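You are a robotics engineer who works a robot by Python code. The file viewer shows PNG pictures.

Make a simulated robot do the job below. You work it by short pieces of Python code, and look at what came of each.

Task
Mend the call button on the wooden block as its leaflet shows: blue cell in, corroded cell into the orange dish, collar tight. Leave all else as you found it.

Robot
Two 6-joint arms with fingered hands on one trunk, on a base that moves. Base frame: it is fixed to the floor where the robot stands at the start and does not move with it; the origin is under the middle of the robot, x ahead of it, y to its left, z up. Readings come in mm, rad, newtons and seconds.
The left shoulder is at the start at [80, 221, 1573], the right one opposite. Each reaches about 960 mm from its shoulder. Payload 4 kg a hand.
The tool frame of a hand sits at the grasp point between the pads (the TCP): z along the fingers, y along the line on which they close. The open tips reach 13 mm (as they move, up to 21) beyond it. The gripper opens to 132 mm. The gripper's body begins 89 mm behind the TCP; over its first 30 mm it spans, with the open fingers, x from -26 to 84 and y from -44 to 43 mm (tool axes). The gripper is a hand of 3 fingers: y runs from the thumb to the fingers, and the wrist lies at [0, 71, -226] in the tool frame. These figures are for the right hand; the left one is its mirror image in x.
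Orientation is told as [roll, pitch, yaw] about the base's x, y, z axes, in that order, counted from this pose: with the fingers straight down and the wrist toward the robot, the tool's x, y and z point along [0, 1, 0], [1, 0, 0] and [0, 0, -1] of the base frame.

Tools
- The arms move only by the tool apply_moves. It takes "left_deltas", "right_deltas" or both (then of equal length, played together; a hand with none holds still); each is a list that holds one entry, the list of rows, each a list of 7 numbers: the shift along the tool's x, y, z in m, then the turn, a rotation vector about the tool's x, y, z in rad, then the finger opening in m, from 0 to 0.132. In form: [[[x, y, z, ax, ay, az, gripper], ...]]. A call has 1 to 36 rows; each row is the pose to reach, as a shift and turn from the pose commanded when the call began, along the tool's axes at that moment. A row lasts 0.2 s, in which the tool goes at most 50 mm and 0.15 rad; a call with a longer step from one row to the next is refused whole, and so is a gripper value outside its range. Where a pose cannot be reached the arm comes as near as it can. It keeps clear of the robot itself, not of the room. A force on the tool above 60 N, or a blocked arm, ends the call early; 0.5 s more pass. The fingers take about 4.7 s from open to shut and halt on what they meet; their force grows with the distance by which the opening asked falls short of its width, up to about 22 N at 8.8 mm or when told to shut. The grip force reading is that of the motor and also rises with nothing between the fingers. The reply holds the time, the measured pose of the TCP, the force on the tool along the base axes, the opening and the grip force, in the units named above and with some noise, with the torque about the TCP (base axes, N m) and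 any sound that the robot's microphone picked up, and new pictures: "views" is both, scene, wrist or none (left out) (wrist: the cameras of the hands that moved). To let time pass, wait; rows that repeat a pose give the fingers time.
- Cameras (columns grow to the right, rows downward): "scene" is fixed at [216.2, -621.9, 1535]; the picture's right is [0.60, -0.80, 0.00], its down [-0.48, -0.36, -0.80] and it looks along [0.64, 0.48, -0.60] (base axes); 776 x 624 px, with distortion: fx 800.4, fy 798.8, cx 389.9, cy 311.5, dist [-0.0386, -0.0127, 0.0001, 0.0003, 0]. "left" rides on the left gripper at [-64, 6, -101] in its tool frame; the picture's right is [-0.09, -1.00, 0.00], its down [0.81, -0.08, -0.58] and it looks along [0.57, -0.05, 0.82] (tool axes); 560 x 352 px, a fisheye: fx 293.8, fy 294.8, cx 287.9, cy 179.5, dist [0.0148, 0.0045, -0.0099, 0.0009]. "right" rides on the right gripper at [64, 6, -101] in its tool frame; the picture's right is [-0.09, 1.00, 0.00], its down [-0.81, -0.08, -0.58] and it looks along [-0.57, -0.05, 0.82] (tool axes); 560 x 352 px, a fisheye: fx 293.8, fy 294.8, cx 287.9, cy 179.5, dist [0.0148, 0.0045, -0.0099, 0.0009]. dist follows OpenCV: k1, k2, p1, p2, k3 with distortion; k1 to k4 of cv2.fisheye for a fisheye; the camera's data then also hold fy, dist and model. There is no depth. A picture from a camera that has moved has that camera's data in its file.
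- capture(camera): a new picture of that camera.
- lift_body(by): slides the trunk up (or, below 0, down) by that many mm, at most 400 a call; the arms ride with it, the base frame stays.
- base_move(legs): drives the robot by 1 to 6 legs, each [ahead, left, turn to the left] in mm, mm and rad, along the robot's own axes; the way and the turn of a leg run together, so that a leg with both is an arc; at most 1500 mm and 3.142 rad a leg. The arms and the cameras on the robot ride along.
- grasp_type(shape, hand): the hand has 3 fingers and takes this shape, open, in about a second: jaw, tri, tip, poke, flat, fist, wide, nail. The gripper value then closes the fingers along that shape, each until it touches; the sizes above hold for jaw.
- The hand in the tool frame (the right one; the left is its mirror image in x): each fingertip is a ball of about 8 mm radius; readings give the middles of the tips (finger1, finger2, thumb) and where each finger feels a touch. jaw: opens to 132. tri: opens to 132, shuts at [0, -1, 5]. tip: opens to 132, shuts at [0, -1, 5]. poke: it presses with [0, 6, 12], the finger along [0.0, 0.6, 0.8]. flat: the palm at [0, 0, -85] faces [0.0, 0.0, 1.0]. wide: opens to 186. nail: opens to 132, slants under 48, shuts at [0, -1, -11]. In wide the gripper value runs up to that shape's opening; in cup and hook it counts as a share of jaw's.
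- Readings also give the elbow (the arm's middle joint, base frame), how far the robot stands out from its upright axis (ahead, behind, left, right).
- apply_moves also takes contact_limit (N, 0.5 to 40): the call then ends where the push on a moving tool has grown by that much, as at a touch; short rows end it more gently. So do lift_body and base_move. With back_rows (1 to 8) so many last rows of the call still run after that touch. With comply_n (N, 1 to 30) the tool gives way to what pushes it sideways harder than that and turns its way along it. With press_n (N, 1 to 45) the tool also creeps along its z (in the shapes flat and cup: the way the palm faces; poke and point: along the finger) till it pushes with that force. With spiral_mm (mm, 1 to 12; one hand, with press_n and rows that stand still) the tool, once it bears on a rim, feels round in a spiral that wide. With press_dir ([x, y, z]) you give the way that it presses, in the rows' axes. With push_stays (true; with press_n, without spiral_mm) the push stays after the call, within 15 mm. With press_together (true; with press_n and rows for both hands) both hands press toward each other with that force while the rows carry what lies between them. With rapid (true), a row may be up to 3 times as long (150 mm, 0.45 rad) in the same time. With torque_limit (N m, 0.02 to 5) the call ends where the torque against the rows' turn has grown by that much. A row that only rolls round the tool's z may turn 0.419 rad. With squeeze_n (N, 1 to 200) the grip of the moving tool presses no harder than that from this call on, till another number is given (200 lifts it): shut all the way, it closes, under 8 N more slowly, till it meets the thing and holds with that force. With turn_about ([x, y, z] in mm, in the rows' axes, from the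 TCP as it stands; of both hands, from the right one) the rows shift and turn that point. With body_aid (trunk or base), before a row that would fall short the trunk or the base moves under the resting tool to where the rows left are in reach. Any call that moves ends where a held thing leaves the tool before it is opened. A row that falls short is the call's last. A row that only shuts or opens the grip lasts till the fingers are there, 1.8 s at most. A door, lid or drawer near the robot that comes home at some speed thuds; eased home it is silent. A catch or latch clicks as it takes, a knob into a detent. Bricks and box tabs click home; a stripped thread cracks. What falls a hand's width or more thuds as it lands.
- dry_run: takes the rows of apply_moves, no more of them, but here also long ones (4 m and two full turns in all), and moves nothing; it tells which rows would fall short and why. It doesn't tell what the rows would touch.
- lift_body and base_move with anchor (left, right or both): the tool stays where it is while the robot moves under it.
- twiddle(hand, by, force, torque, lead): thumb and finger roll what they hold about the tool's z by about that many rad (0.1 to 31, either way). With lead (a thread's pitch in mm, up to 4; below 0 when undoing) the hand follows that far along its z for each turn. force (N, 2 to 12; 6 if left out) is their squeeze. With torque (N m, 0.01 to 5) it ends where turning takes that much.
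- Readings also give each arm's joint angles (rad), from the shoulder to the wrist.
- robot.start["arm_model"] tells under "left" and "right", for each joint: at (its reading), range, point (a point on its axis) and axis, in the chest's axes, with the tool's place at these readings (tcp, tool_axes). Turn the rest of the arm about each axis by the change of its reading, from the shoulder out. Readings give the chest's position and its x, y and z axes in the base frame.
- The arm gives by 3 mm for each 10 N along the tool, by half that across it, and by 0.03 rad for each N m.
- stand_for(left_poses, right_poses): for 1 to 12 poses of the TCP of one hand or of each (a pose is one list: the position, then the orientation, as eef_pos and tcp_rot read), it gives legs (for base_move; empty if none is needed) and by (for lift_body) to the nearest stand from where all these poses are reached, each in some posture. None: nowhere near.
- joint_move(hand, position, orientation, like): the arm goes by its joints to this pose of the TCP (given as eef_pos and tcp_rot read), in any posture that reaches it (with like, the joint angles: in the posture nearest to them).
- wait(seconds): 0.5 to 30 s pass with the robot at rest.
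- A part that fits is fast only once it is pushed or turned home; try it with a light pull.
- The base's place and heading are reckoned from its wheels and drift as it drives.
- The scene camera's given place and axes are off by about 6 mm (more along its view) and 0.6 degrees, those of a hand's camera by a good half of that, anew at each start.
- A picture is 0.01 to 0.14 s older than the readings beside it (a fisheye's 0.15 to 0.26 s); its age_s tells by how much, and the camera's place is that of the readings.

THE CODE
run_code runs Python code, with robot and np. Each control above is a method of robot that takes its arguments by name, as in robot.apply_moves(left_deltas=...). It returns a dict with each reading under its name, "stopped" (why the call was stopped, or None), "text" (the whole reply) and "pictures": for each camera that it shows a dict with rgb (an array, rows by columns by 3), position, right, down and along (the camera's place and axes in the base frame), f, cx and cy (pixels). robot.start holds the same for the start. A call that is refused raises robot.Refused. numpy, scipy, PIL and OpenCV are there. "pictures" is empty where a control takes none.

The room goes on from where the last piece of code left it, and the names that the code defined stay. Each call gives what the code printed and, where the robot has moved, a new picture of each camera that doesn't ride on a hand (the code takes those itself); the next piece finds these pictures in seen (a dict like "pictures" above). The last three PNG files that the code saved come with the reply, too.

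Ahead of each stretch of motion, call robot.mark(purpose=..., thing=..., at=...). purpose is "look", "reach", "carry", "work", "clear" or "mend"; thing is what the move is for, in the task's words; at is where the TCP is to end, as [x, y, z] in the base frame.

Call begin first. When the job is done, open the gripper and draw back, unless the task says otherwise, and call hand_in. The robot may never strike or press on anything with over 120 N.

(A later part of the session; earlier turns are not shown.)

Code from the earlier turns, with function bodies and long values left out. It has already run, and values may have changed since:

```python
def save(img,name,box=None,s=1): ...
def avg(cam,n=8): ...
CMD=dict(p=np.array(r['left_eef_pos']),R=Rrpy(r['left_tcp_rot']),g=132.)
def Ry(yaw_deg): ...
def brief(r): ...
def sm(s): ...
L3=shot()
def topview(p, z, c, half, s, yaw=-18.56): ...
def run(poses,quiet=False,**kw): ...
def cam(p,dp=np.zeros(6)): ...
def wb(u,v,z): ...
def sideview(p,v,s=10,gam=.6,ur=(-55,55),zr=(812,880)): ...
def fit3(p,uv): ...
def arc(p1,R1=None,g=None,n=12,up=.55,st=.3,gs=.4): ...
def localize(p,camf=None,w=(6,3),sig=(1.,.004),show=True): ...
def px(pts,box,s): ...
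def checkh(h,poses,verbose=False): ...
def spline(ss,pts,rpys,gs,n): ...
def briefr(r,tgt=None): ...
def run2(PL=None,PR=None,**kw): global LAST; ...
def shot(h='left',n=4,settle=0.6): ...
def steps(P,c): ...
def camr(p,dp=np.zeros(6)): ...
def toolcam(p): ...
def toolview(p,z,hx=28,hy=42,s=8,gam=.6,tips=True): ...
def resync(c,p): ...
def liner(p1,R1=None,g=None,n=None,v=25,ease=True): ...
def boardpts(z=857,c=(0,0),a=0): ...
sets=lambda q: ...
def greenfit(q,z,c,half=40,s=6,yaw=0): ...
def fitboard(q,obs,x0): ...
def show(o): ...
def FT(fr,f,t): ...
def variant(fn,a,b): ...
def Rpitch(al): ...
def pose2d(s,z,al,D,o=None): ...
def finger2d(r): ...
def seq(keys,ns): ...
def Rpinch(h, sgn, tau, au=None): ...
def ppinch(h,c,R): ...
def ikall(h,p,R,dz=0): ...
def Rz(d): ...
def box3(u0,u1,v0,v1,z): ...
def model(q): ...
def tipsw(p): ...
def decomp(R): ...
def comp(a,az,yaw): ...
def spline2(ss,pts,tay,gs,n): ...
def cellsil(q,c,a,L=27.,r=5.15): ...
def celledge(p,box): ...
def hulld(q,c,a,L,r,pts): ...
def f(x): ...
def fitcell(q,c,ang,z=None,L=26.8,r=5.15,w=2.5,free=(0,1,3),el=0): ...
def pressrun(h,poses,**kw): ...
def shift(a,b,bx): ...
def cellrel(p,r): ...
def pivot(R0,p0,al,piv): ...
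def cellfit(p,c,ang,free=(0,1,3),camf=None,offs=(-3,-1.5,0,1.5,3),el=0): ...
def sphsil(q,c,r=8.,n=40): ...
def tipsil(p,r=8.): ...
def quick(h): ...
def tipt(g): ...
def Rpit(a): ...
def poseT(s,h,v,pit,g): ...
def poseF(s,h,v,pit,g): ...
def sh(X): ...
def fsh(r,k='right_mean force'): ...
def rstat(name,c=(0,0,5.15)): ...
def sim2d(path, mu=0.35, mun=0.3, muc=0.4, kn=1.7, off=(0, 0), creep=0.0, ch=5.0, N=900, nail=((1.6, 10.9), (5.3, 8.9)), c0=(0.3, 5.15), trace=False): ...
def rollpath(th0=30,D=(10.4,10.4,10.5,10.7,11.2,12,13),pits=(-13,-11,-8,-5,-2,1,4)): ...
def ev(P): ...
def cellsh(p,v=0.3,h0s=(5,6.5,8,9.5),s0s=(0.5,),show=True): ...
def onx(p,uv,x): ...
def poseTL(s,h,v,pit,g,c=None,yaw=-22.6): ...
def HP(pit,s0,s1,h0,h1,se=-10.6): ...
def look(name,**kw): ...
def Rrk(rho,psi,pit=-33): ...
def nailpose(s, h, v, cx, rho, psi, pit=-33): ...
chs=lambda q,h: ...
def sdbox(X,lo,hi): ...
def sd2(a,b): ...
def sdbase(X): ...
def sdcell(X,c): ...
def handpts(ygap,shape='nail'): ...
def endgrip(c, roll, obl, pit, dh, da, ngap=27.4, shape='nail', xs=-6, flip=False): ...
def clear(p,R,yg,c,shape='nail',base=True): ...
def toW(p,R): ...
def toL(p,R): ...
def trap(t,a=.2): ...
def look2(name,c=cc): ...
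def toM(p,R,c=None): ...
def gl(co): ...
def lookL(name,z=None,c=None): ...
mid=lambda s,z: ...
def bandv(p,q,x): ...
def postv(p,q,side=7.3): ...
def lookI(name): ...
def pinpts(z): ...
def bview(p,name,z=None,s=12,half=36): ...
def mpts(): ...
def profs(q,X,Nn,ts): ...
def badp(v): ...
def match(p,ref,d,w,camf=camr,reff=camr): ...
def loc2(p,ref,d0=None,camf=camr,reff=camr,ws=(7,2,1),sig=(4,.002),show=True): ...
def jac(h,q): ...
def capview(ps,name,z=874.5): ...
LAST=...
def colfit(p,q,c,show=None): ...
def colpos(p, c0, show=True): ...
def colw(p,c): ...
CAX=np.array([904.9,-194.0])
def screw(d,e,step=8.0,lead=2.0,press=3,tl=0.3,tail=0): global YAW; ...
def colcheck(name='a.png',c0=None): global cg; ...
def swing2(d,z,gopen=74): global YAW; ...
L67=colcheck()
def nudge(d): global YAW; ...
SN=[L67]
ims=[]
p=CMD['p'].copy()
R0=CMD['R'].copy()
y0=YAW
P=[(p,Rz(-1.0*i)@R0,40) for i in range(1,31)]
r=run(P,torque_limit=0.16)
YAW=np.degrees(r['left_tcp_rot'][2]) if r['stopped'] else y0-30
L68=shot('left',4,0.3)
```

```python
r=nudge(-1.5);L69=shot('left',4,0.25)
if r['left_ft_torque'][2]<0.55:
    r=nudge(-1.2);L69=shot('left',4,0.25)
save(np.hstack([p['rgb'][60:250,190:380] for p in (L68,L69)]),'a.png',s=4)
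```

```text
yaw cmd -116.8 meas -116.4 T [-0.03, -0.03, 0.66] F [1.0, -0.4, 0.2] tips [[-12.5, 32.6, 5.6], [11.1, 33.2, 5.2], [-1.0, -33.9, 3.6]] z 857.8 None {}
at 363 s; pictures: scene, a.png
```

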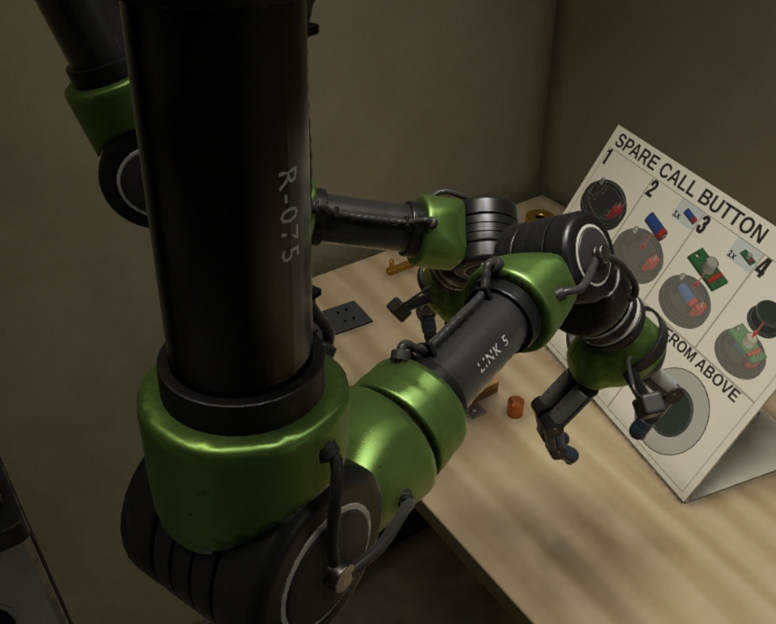

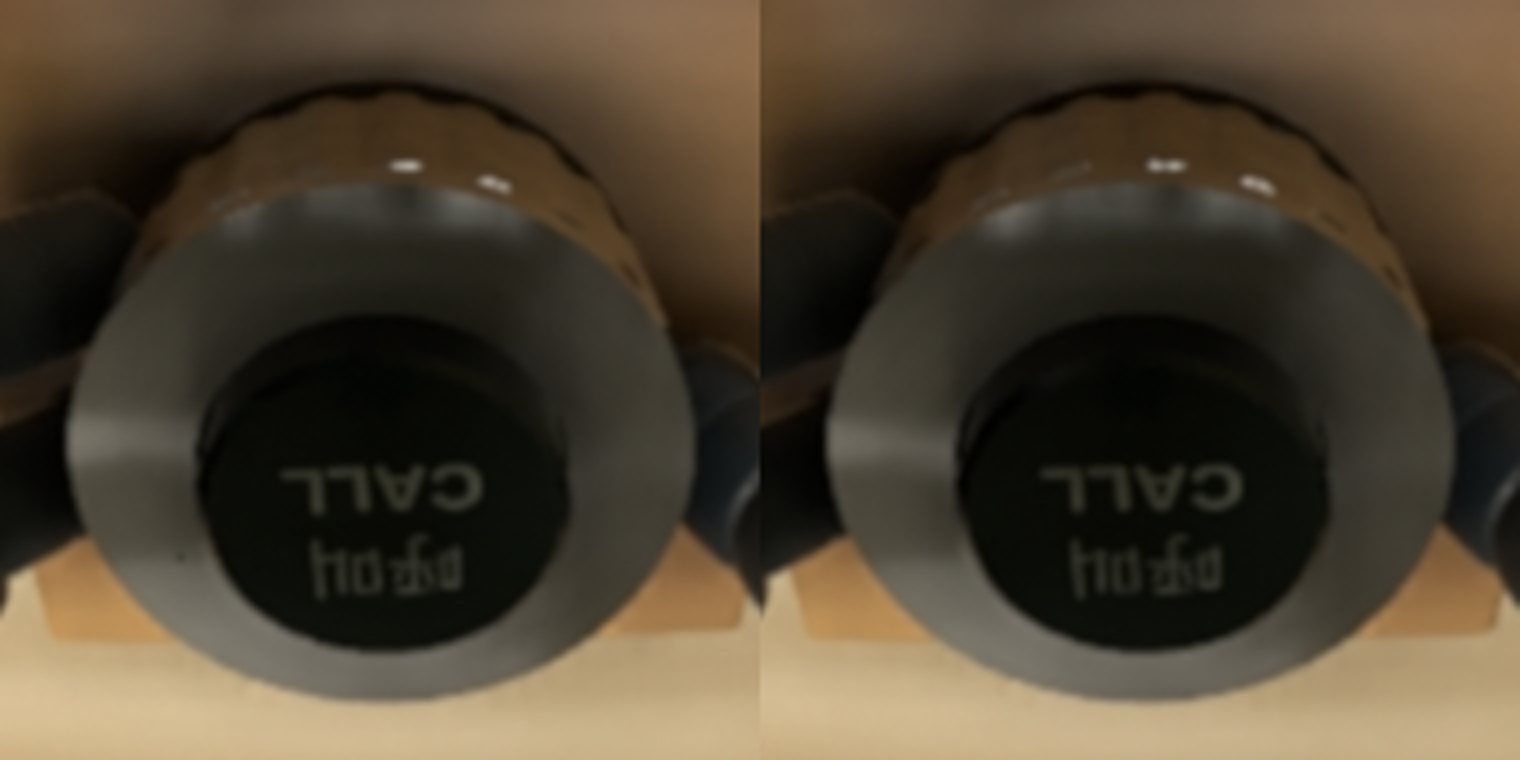

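```python
p0=CMD['p'].copy();R0=CMD['R'].copy()
robot.mark(purpose='clear',thing='collar',at=(p0+[0,0,60]).round(1).tolist())
P=[(p0,R0,84)]*2+[(p0+[0,0,60*sm(t)],R0,84) for t in np.arange(1,6)/5]
checkh('left',P)
r=run(P)
L70=shot('left',6,0.3);save(L70['rgb'],'a.png',s=2)
c=colpos(L70,(0,0,46));q=localize(L70);colw(L70,c)
c3=colpos(L3,L3['cR'].T@(wb(0,0,869)-L3['cp']));localize(L3);colw(L3,c3)
capview((L3,L70),'b.png')
R59=shot('right',4,0);save(R59['rgb'],'c.png',s=2)
```

```text
left ik worst 0.0 margin 0.327 maxstep 0.072 qend [-0.423  0.079  0.     1.412 -0.672 -1.681 -1.313]
t 365.8 stop None pos [902.3, -193.1, 919.5] rot [   0.    -0.2 -117.3] F [-0.1, -0.1, -0.7] T [0.0, -0.03, 0.02] gap 81.7 gf 0.0 tips [[-11.5, 48.8, 5.5], [11.6, 50.0, 5.3], [-0.1, -51.3, 4.0]]
    {"left joints allow a turn about the tool's z of": [1.571, -0.698]}
    meas-cmd [-2.6  0.9  1.7] [-0.15  0.08 -0.56] Ftool [-0.   0.1  0.7]
collar in tool [-0.697 -0.47  45.526] 0.12504494973111946 0.20474476691179078 -0.036782640989589055
loc 67 [21 22  0 24] [-0.504  0.268 -1.749] [ 0.041 -0.024 -0.386]
collar top centre (block) [ -0.64    0.166 870.526] tcp [ -0.022  -0.434 916.051] enc-true [-2.096  0.632  3.449]
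collar in tool [-9.559 -0.456 54.874] 0.10586826146621853 0.1013151824284293 -0.01959070116260264
loc 87 [32  0 30 25] [-0.292  0.208  0.309] [-0.022 -0.019  0.977]
collar top centre (block) [ -0.019   0.479 870.627] tcp [  0.67   -9.172 925.483] enc-true [-0.582 -0.386  0.017]
at 366 s; pictures: scene, a.png, b.png, c.png
```

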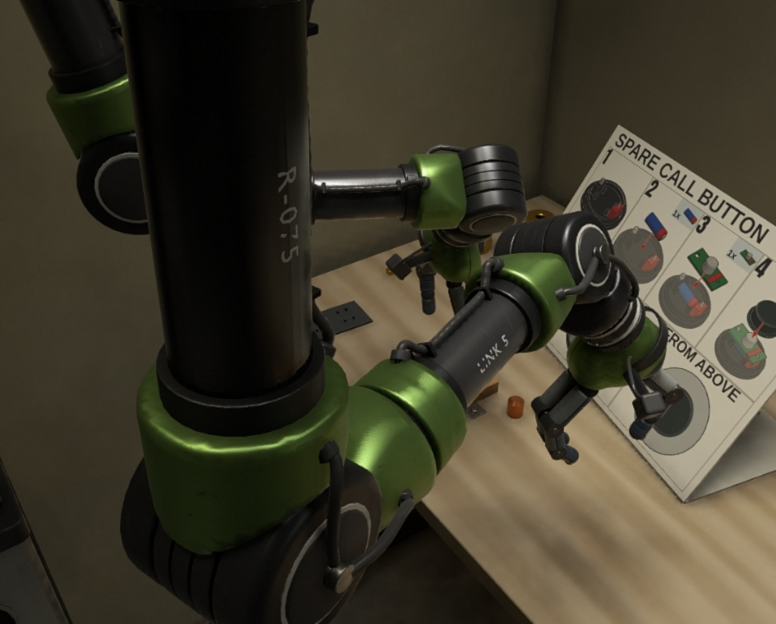

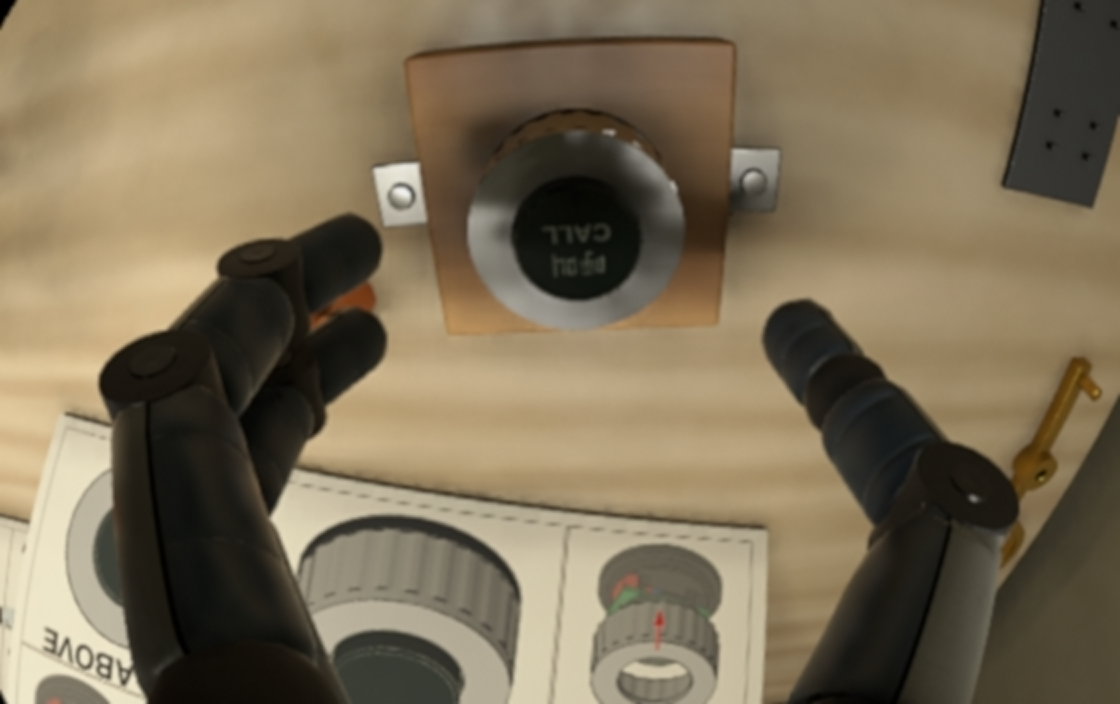

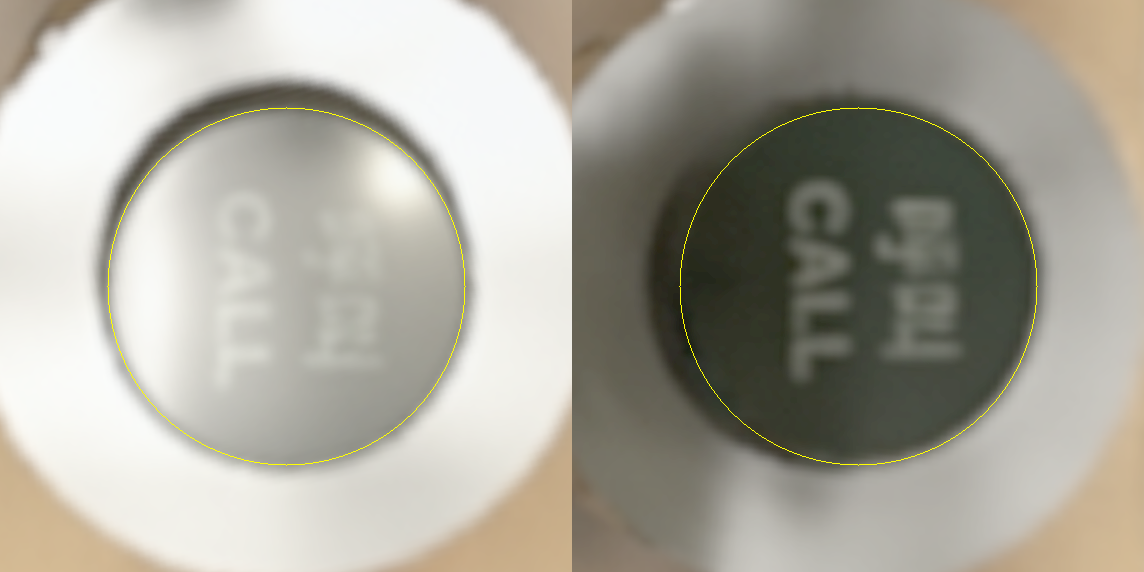

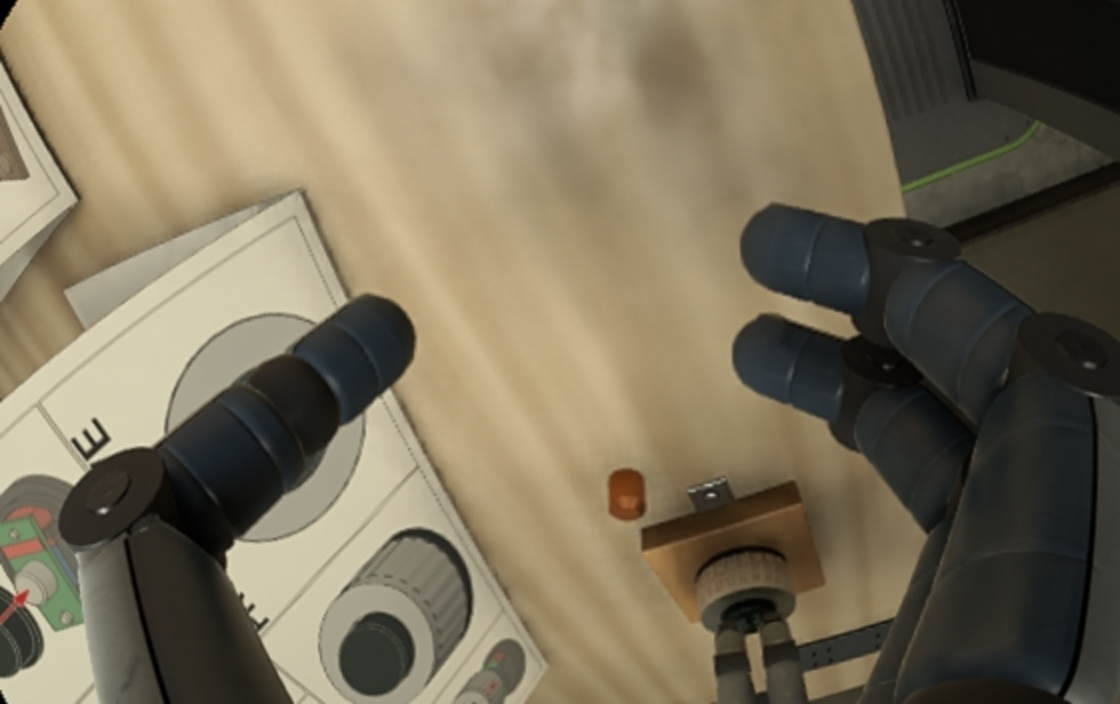

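```python
h=np.array([np.cos(-0.313),np.sin(-0.313),0])
robot.mark(purpose='clear',thing='call button',at=(CMD['p']-200*h).round(1).tolist())
r=robot.base_move(legs=[[-200,0,0]]);LAST=r;brief(r);briefr(r)
S=avg('scene',4);S0=robot.start['pictures']['scene']['rgb']
save(np.hstack([S0,S['rgb']]),'a.png',s=1.25)
save(avg('left',3)['rgb'],'b.png',s=2);save(avg('right',3)['rgb'],'c.png',s=2)
```

```text
t 368.0 stop None pos [711.0, -130.4, 919.5] rot [   0.    -0.2 -117.2] F [-1.2, 0.4, -0.4] T [0.02, 0.02, -0.02] gap 81.7 gf 0.1 tips [[-11.5, 48.8, 5.5], [11.6, 50.0, 5.3], [-0.1, -51.3, 4.0]]
R t 368.0 stop None pos [601.9, -385.8, 958.7] rot [  0.1   1.7 140.8] F [-0.1, 0.0, -0.9] T [0.0, -0.04, -0.01] gap 59.8 gf 0.0 tips [[12.3, 37.4, -2.6], [-12.0, 38.5, -2.7], [-0.6, -39.4, -4.3]] trunk [-831.0, 9.0]
at 368 s; pictures: scene, a.png, b.png, c.png
```

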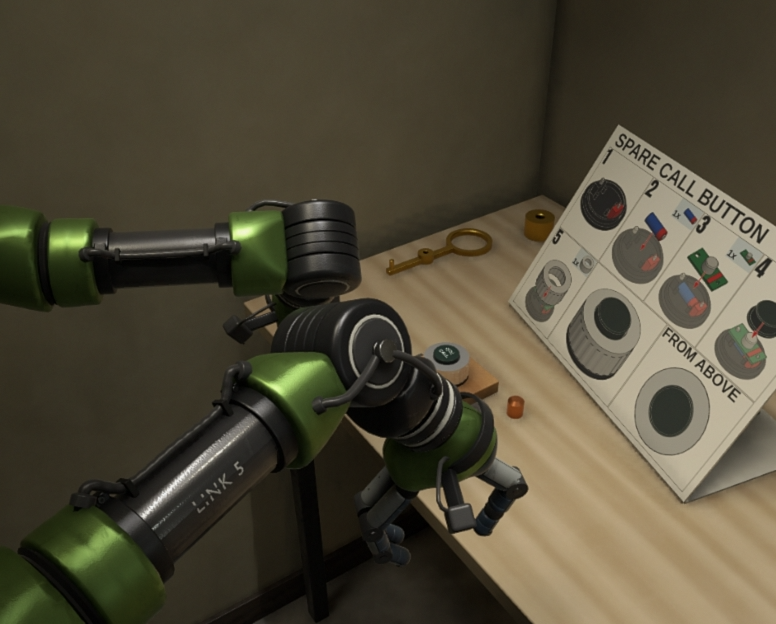

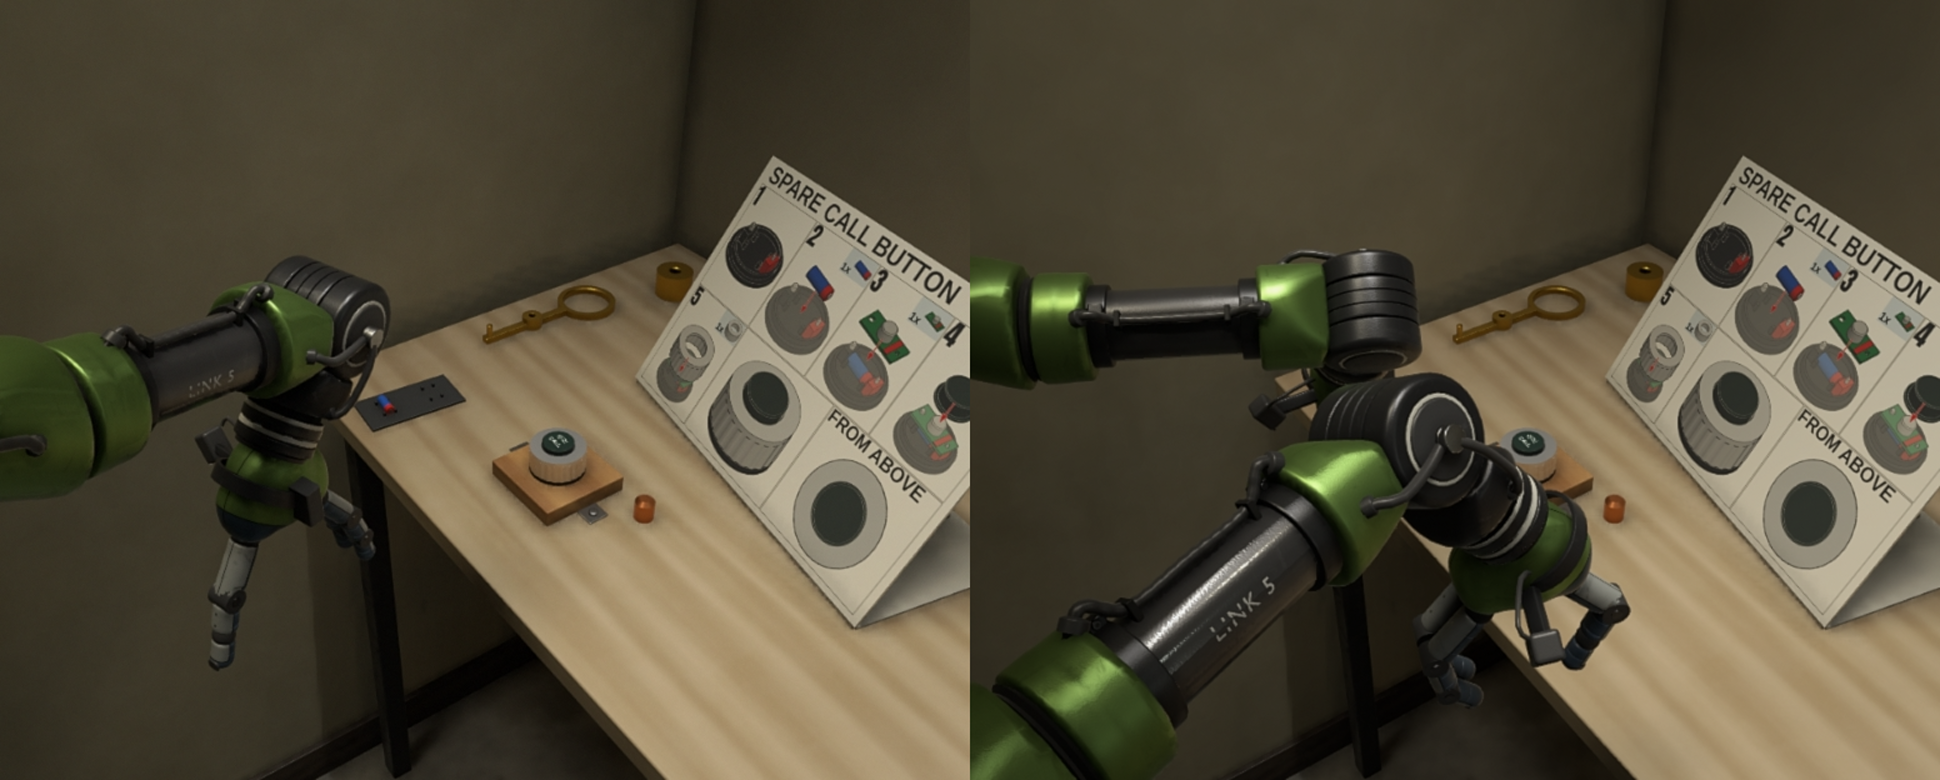

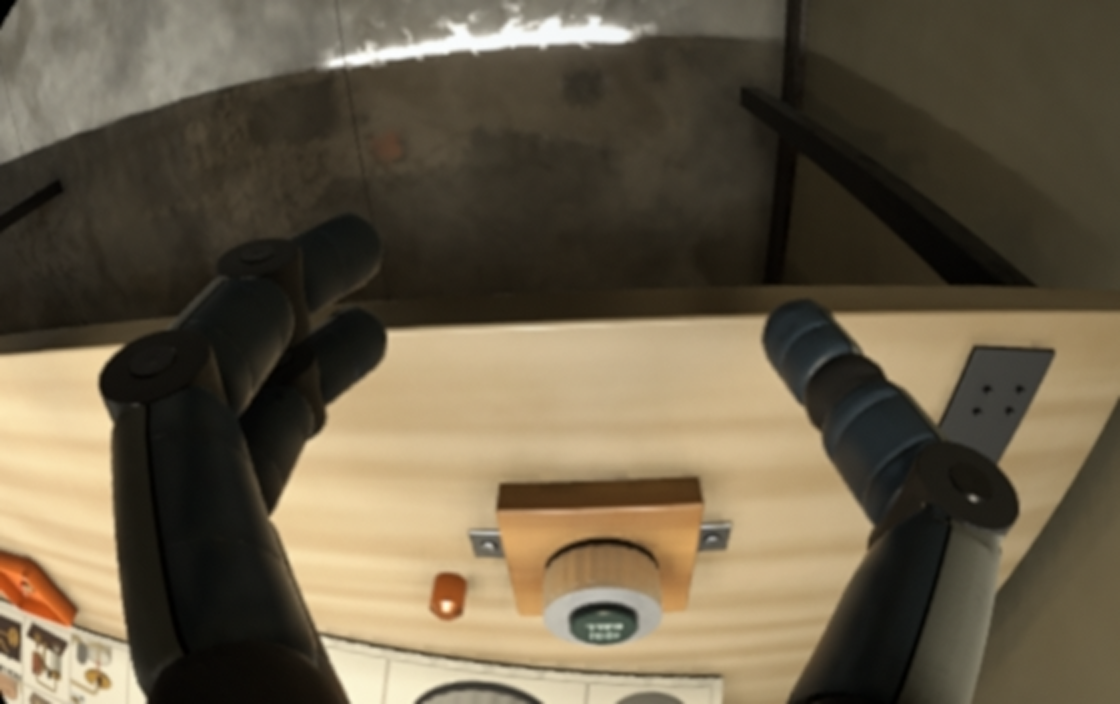

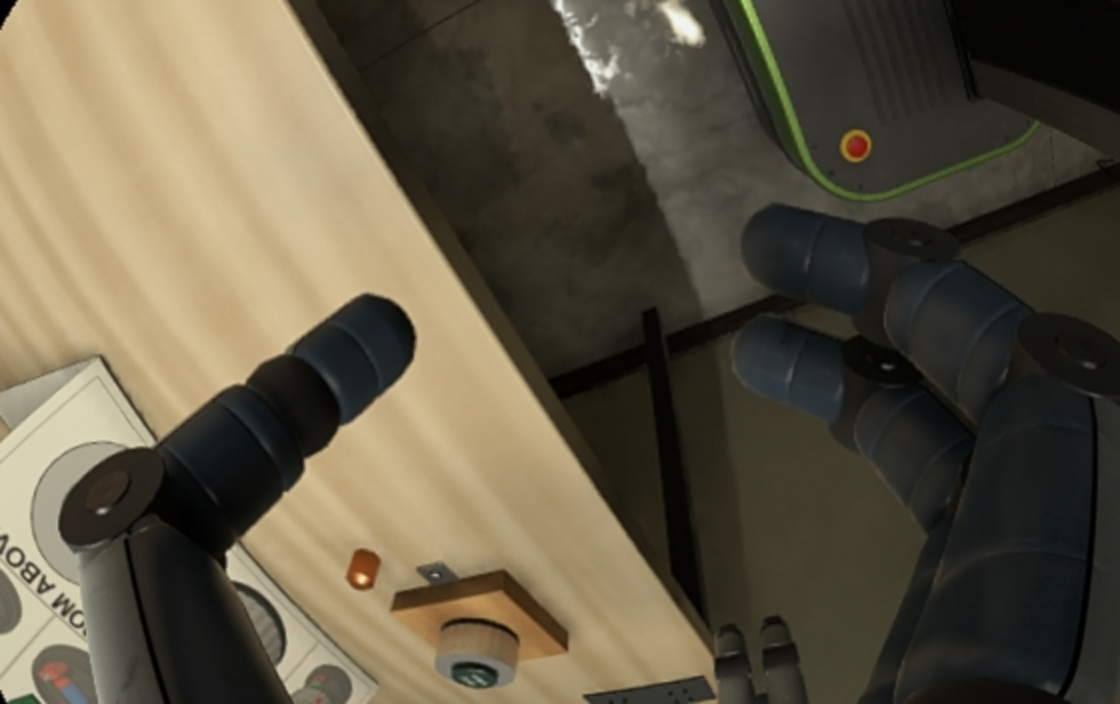

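```python
S=avg('scene',8)
save(np.hstack([S0[325:405,405:505],S['rgb'][325:405,405:505]]),'a.png',s=9)
save(avg('left',8)['rgb'],'b.png',box=(0,262,70,326),s=12)
print(shift({'rgb':S0},S,(440,340,475,372)) or shift(S0,S['rgb'],(440,340,475,372)))
```

```text
(array([-0.2 , -0.05]), 0.99)
at 368 s; pictures: a.png, b.png
```

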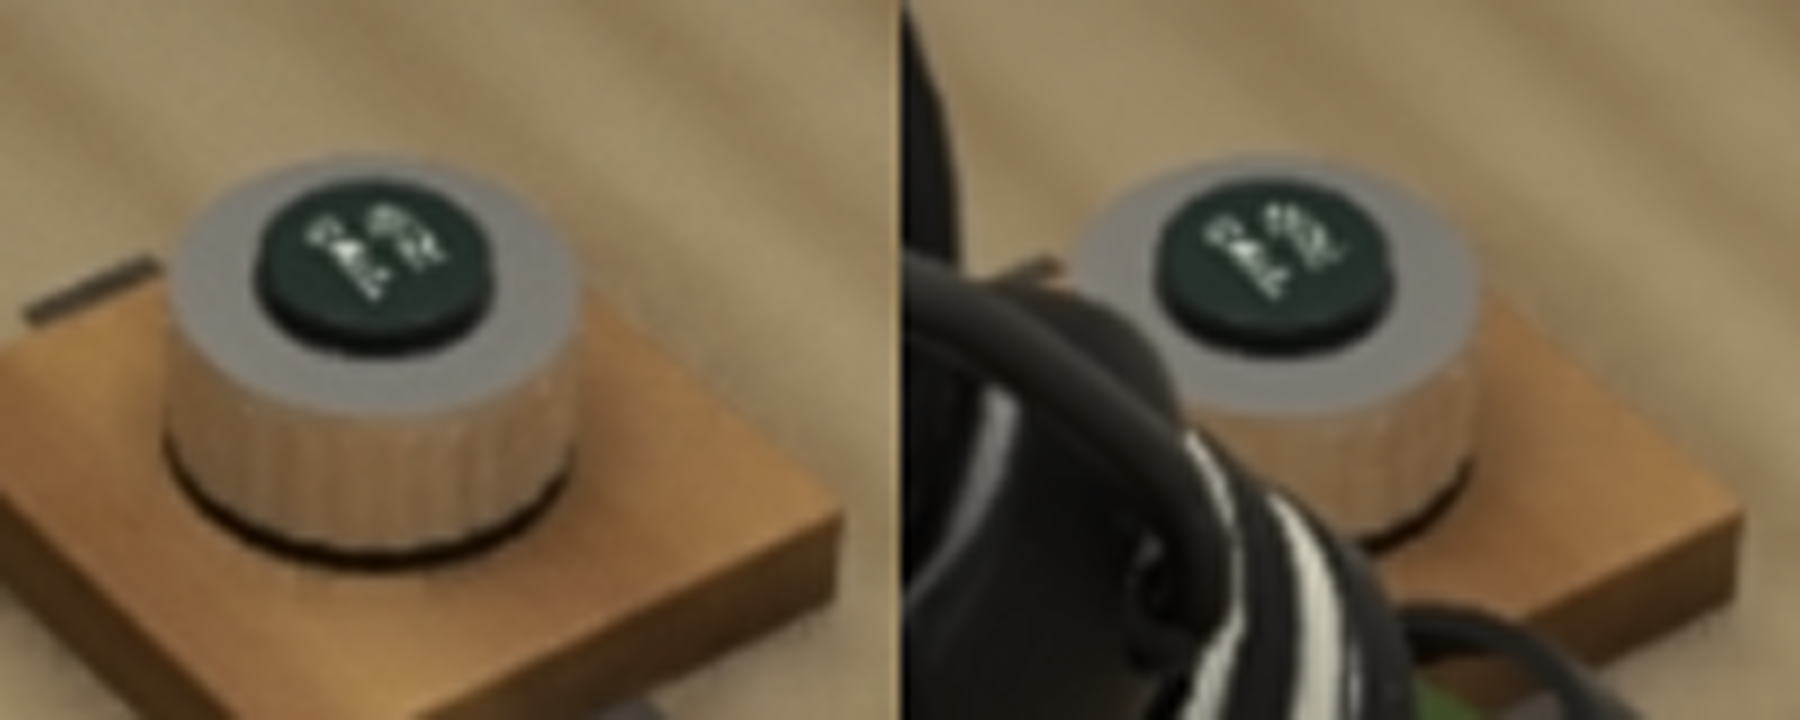

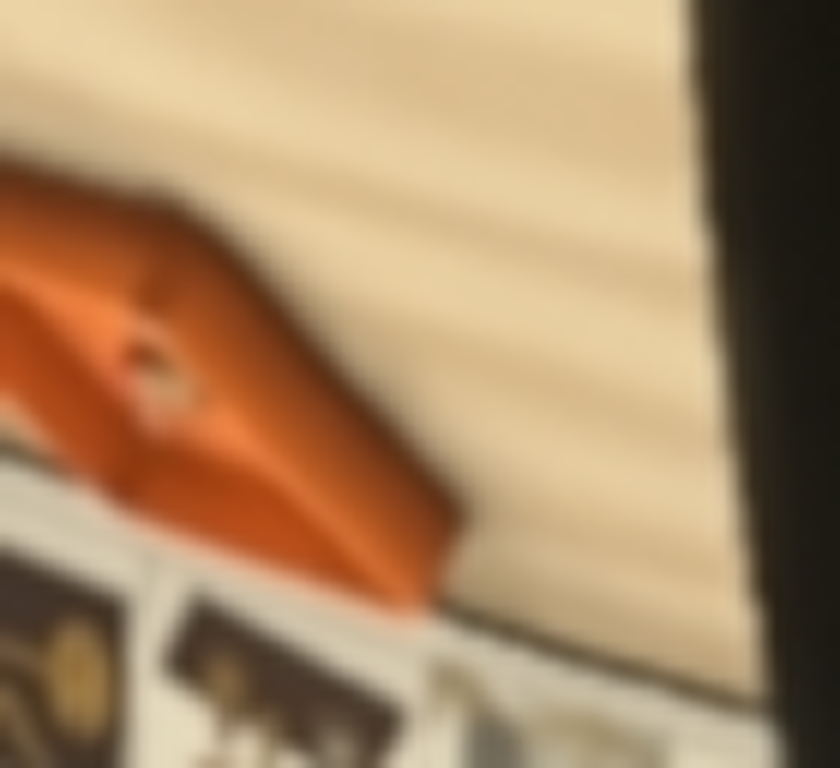

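Request:
hand_in()

```text
Handed in.
```

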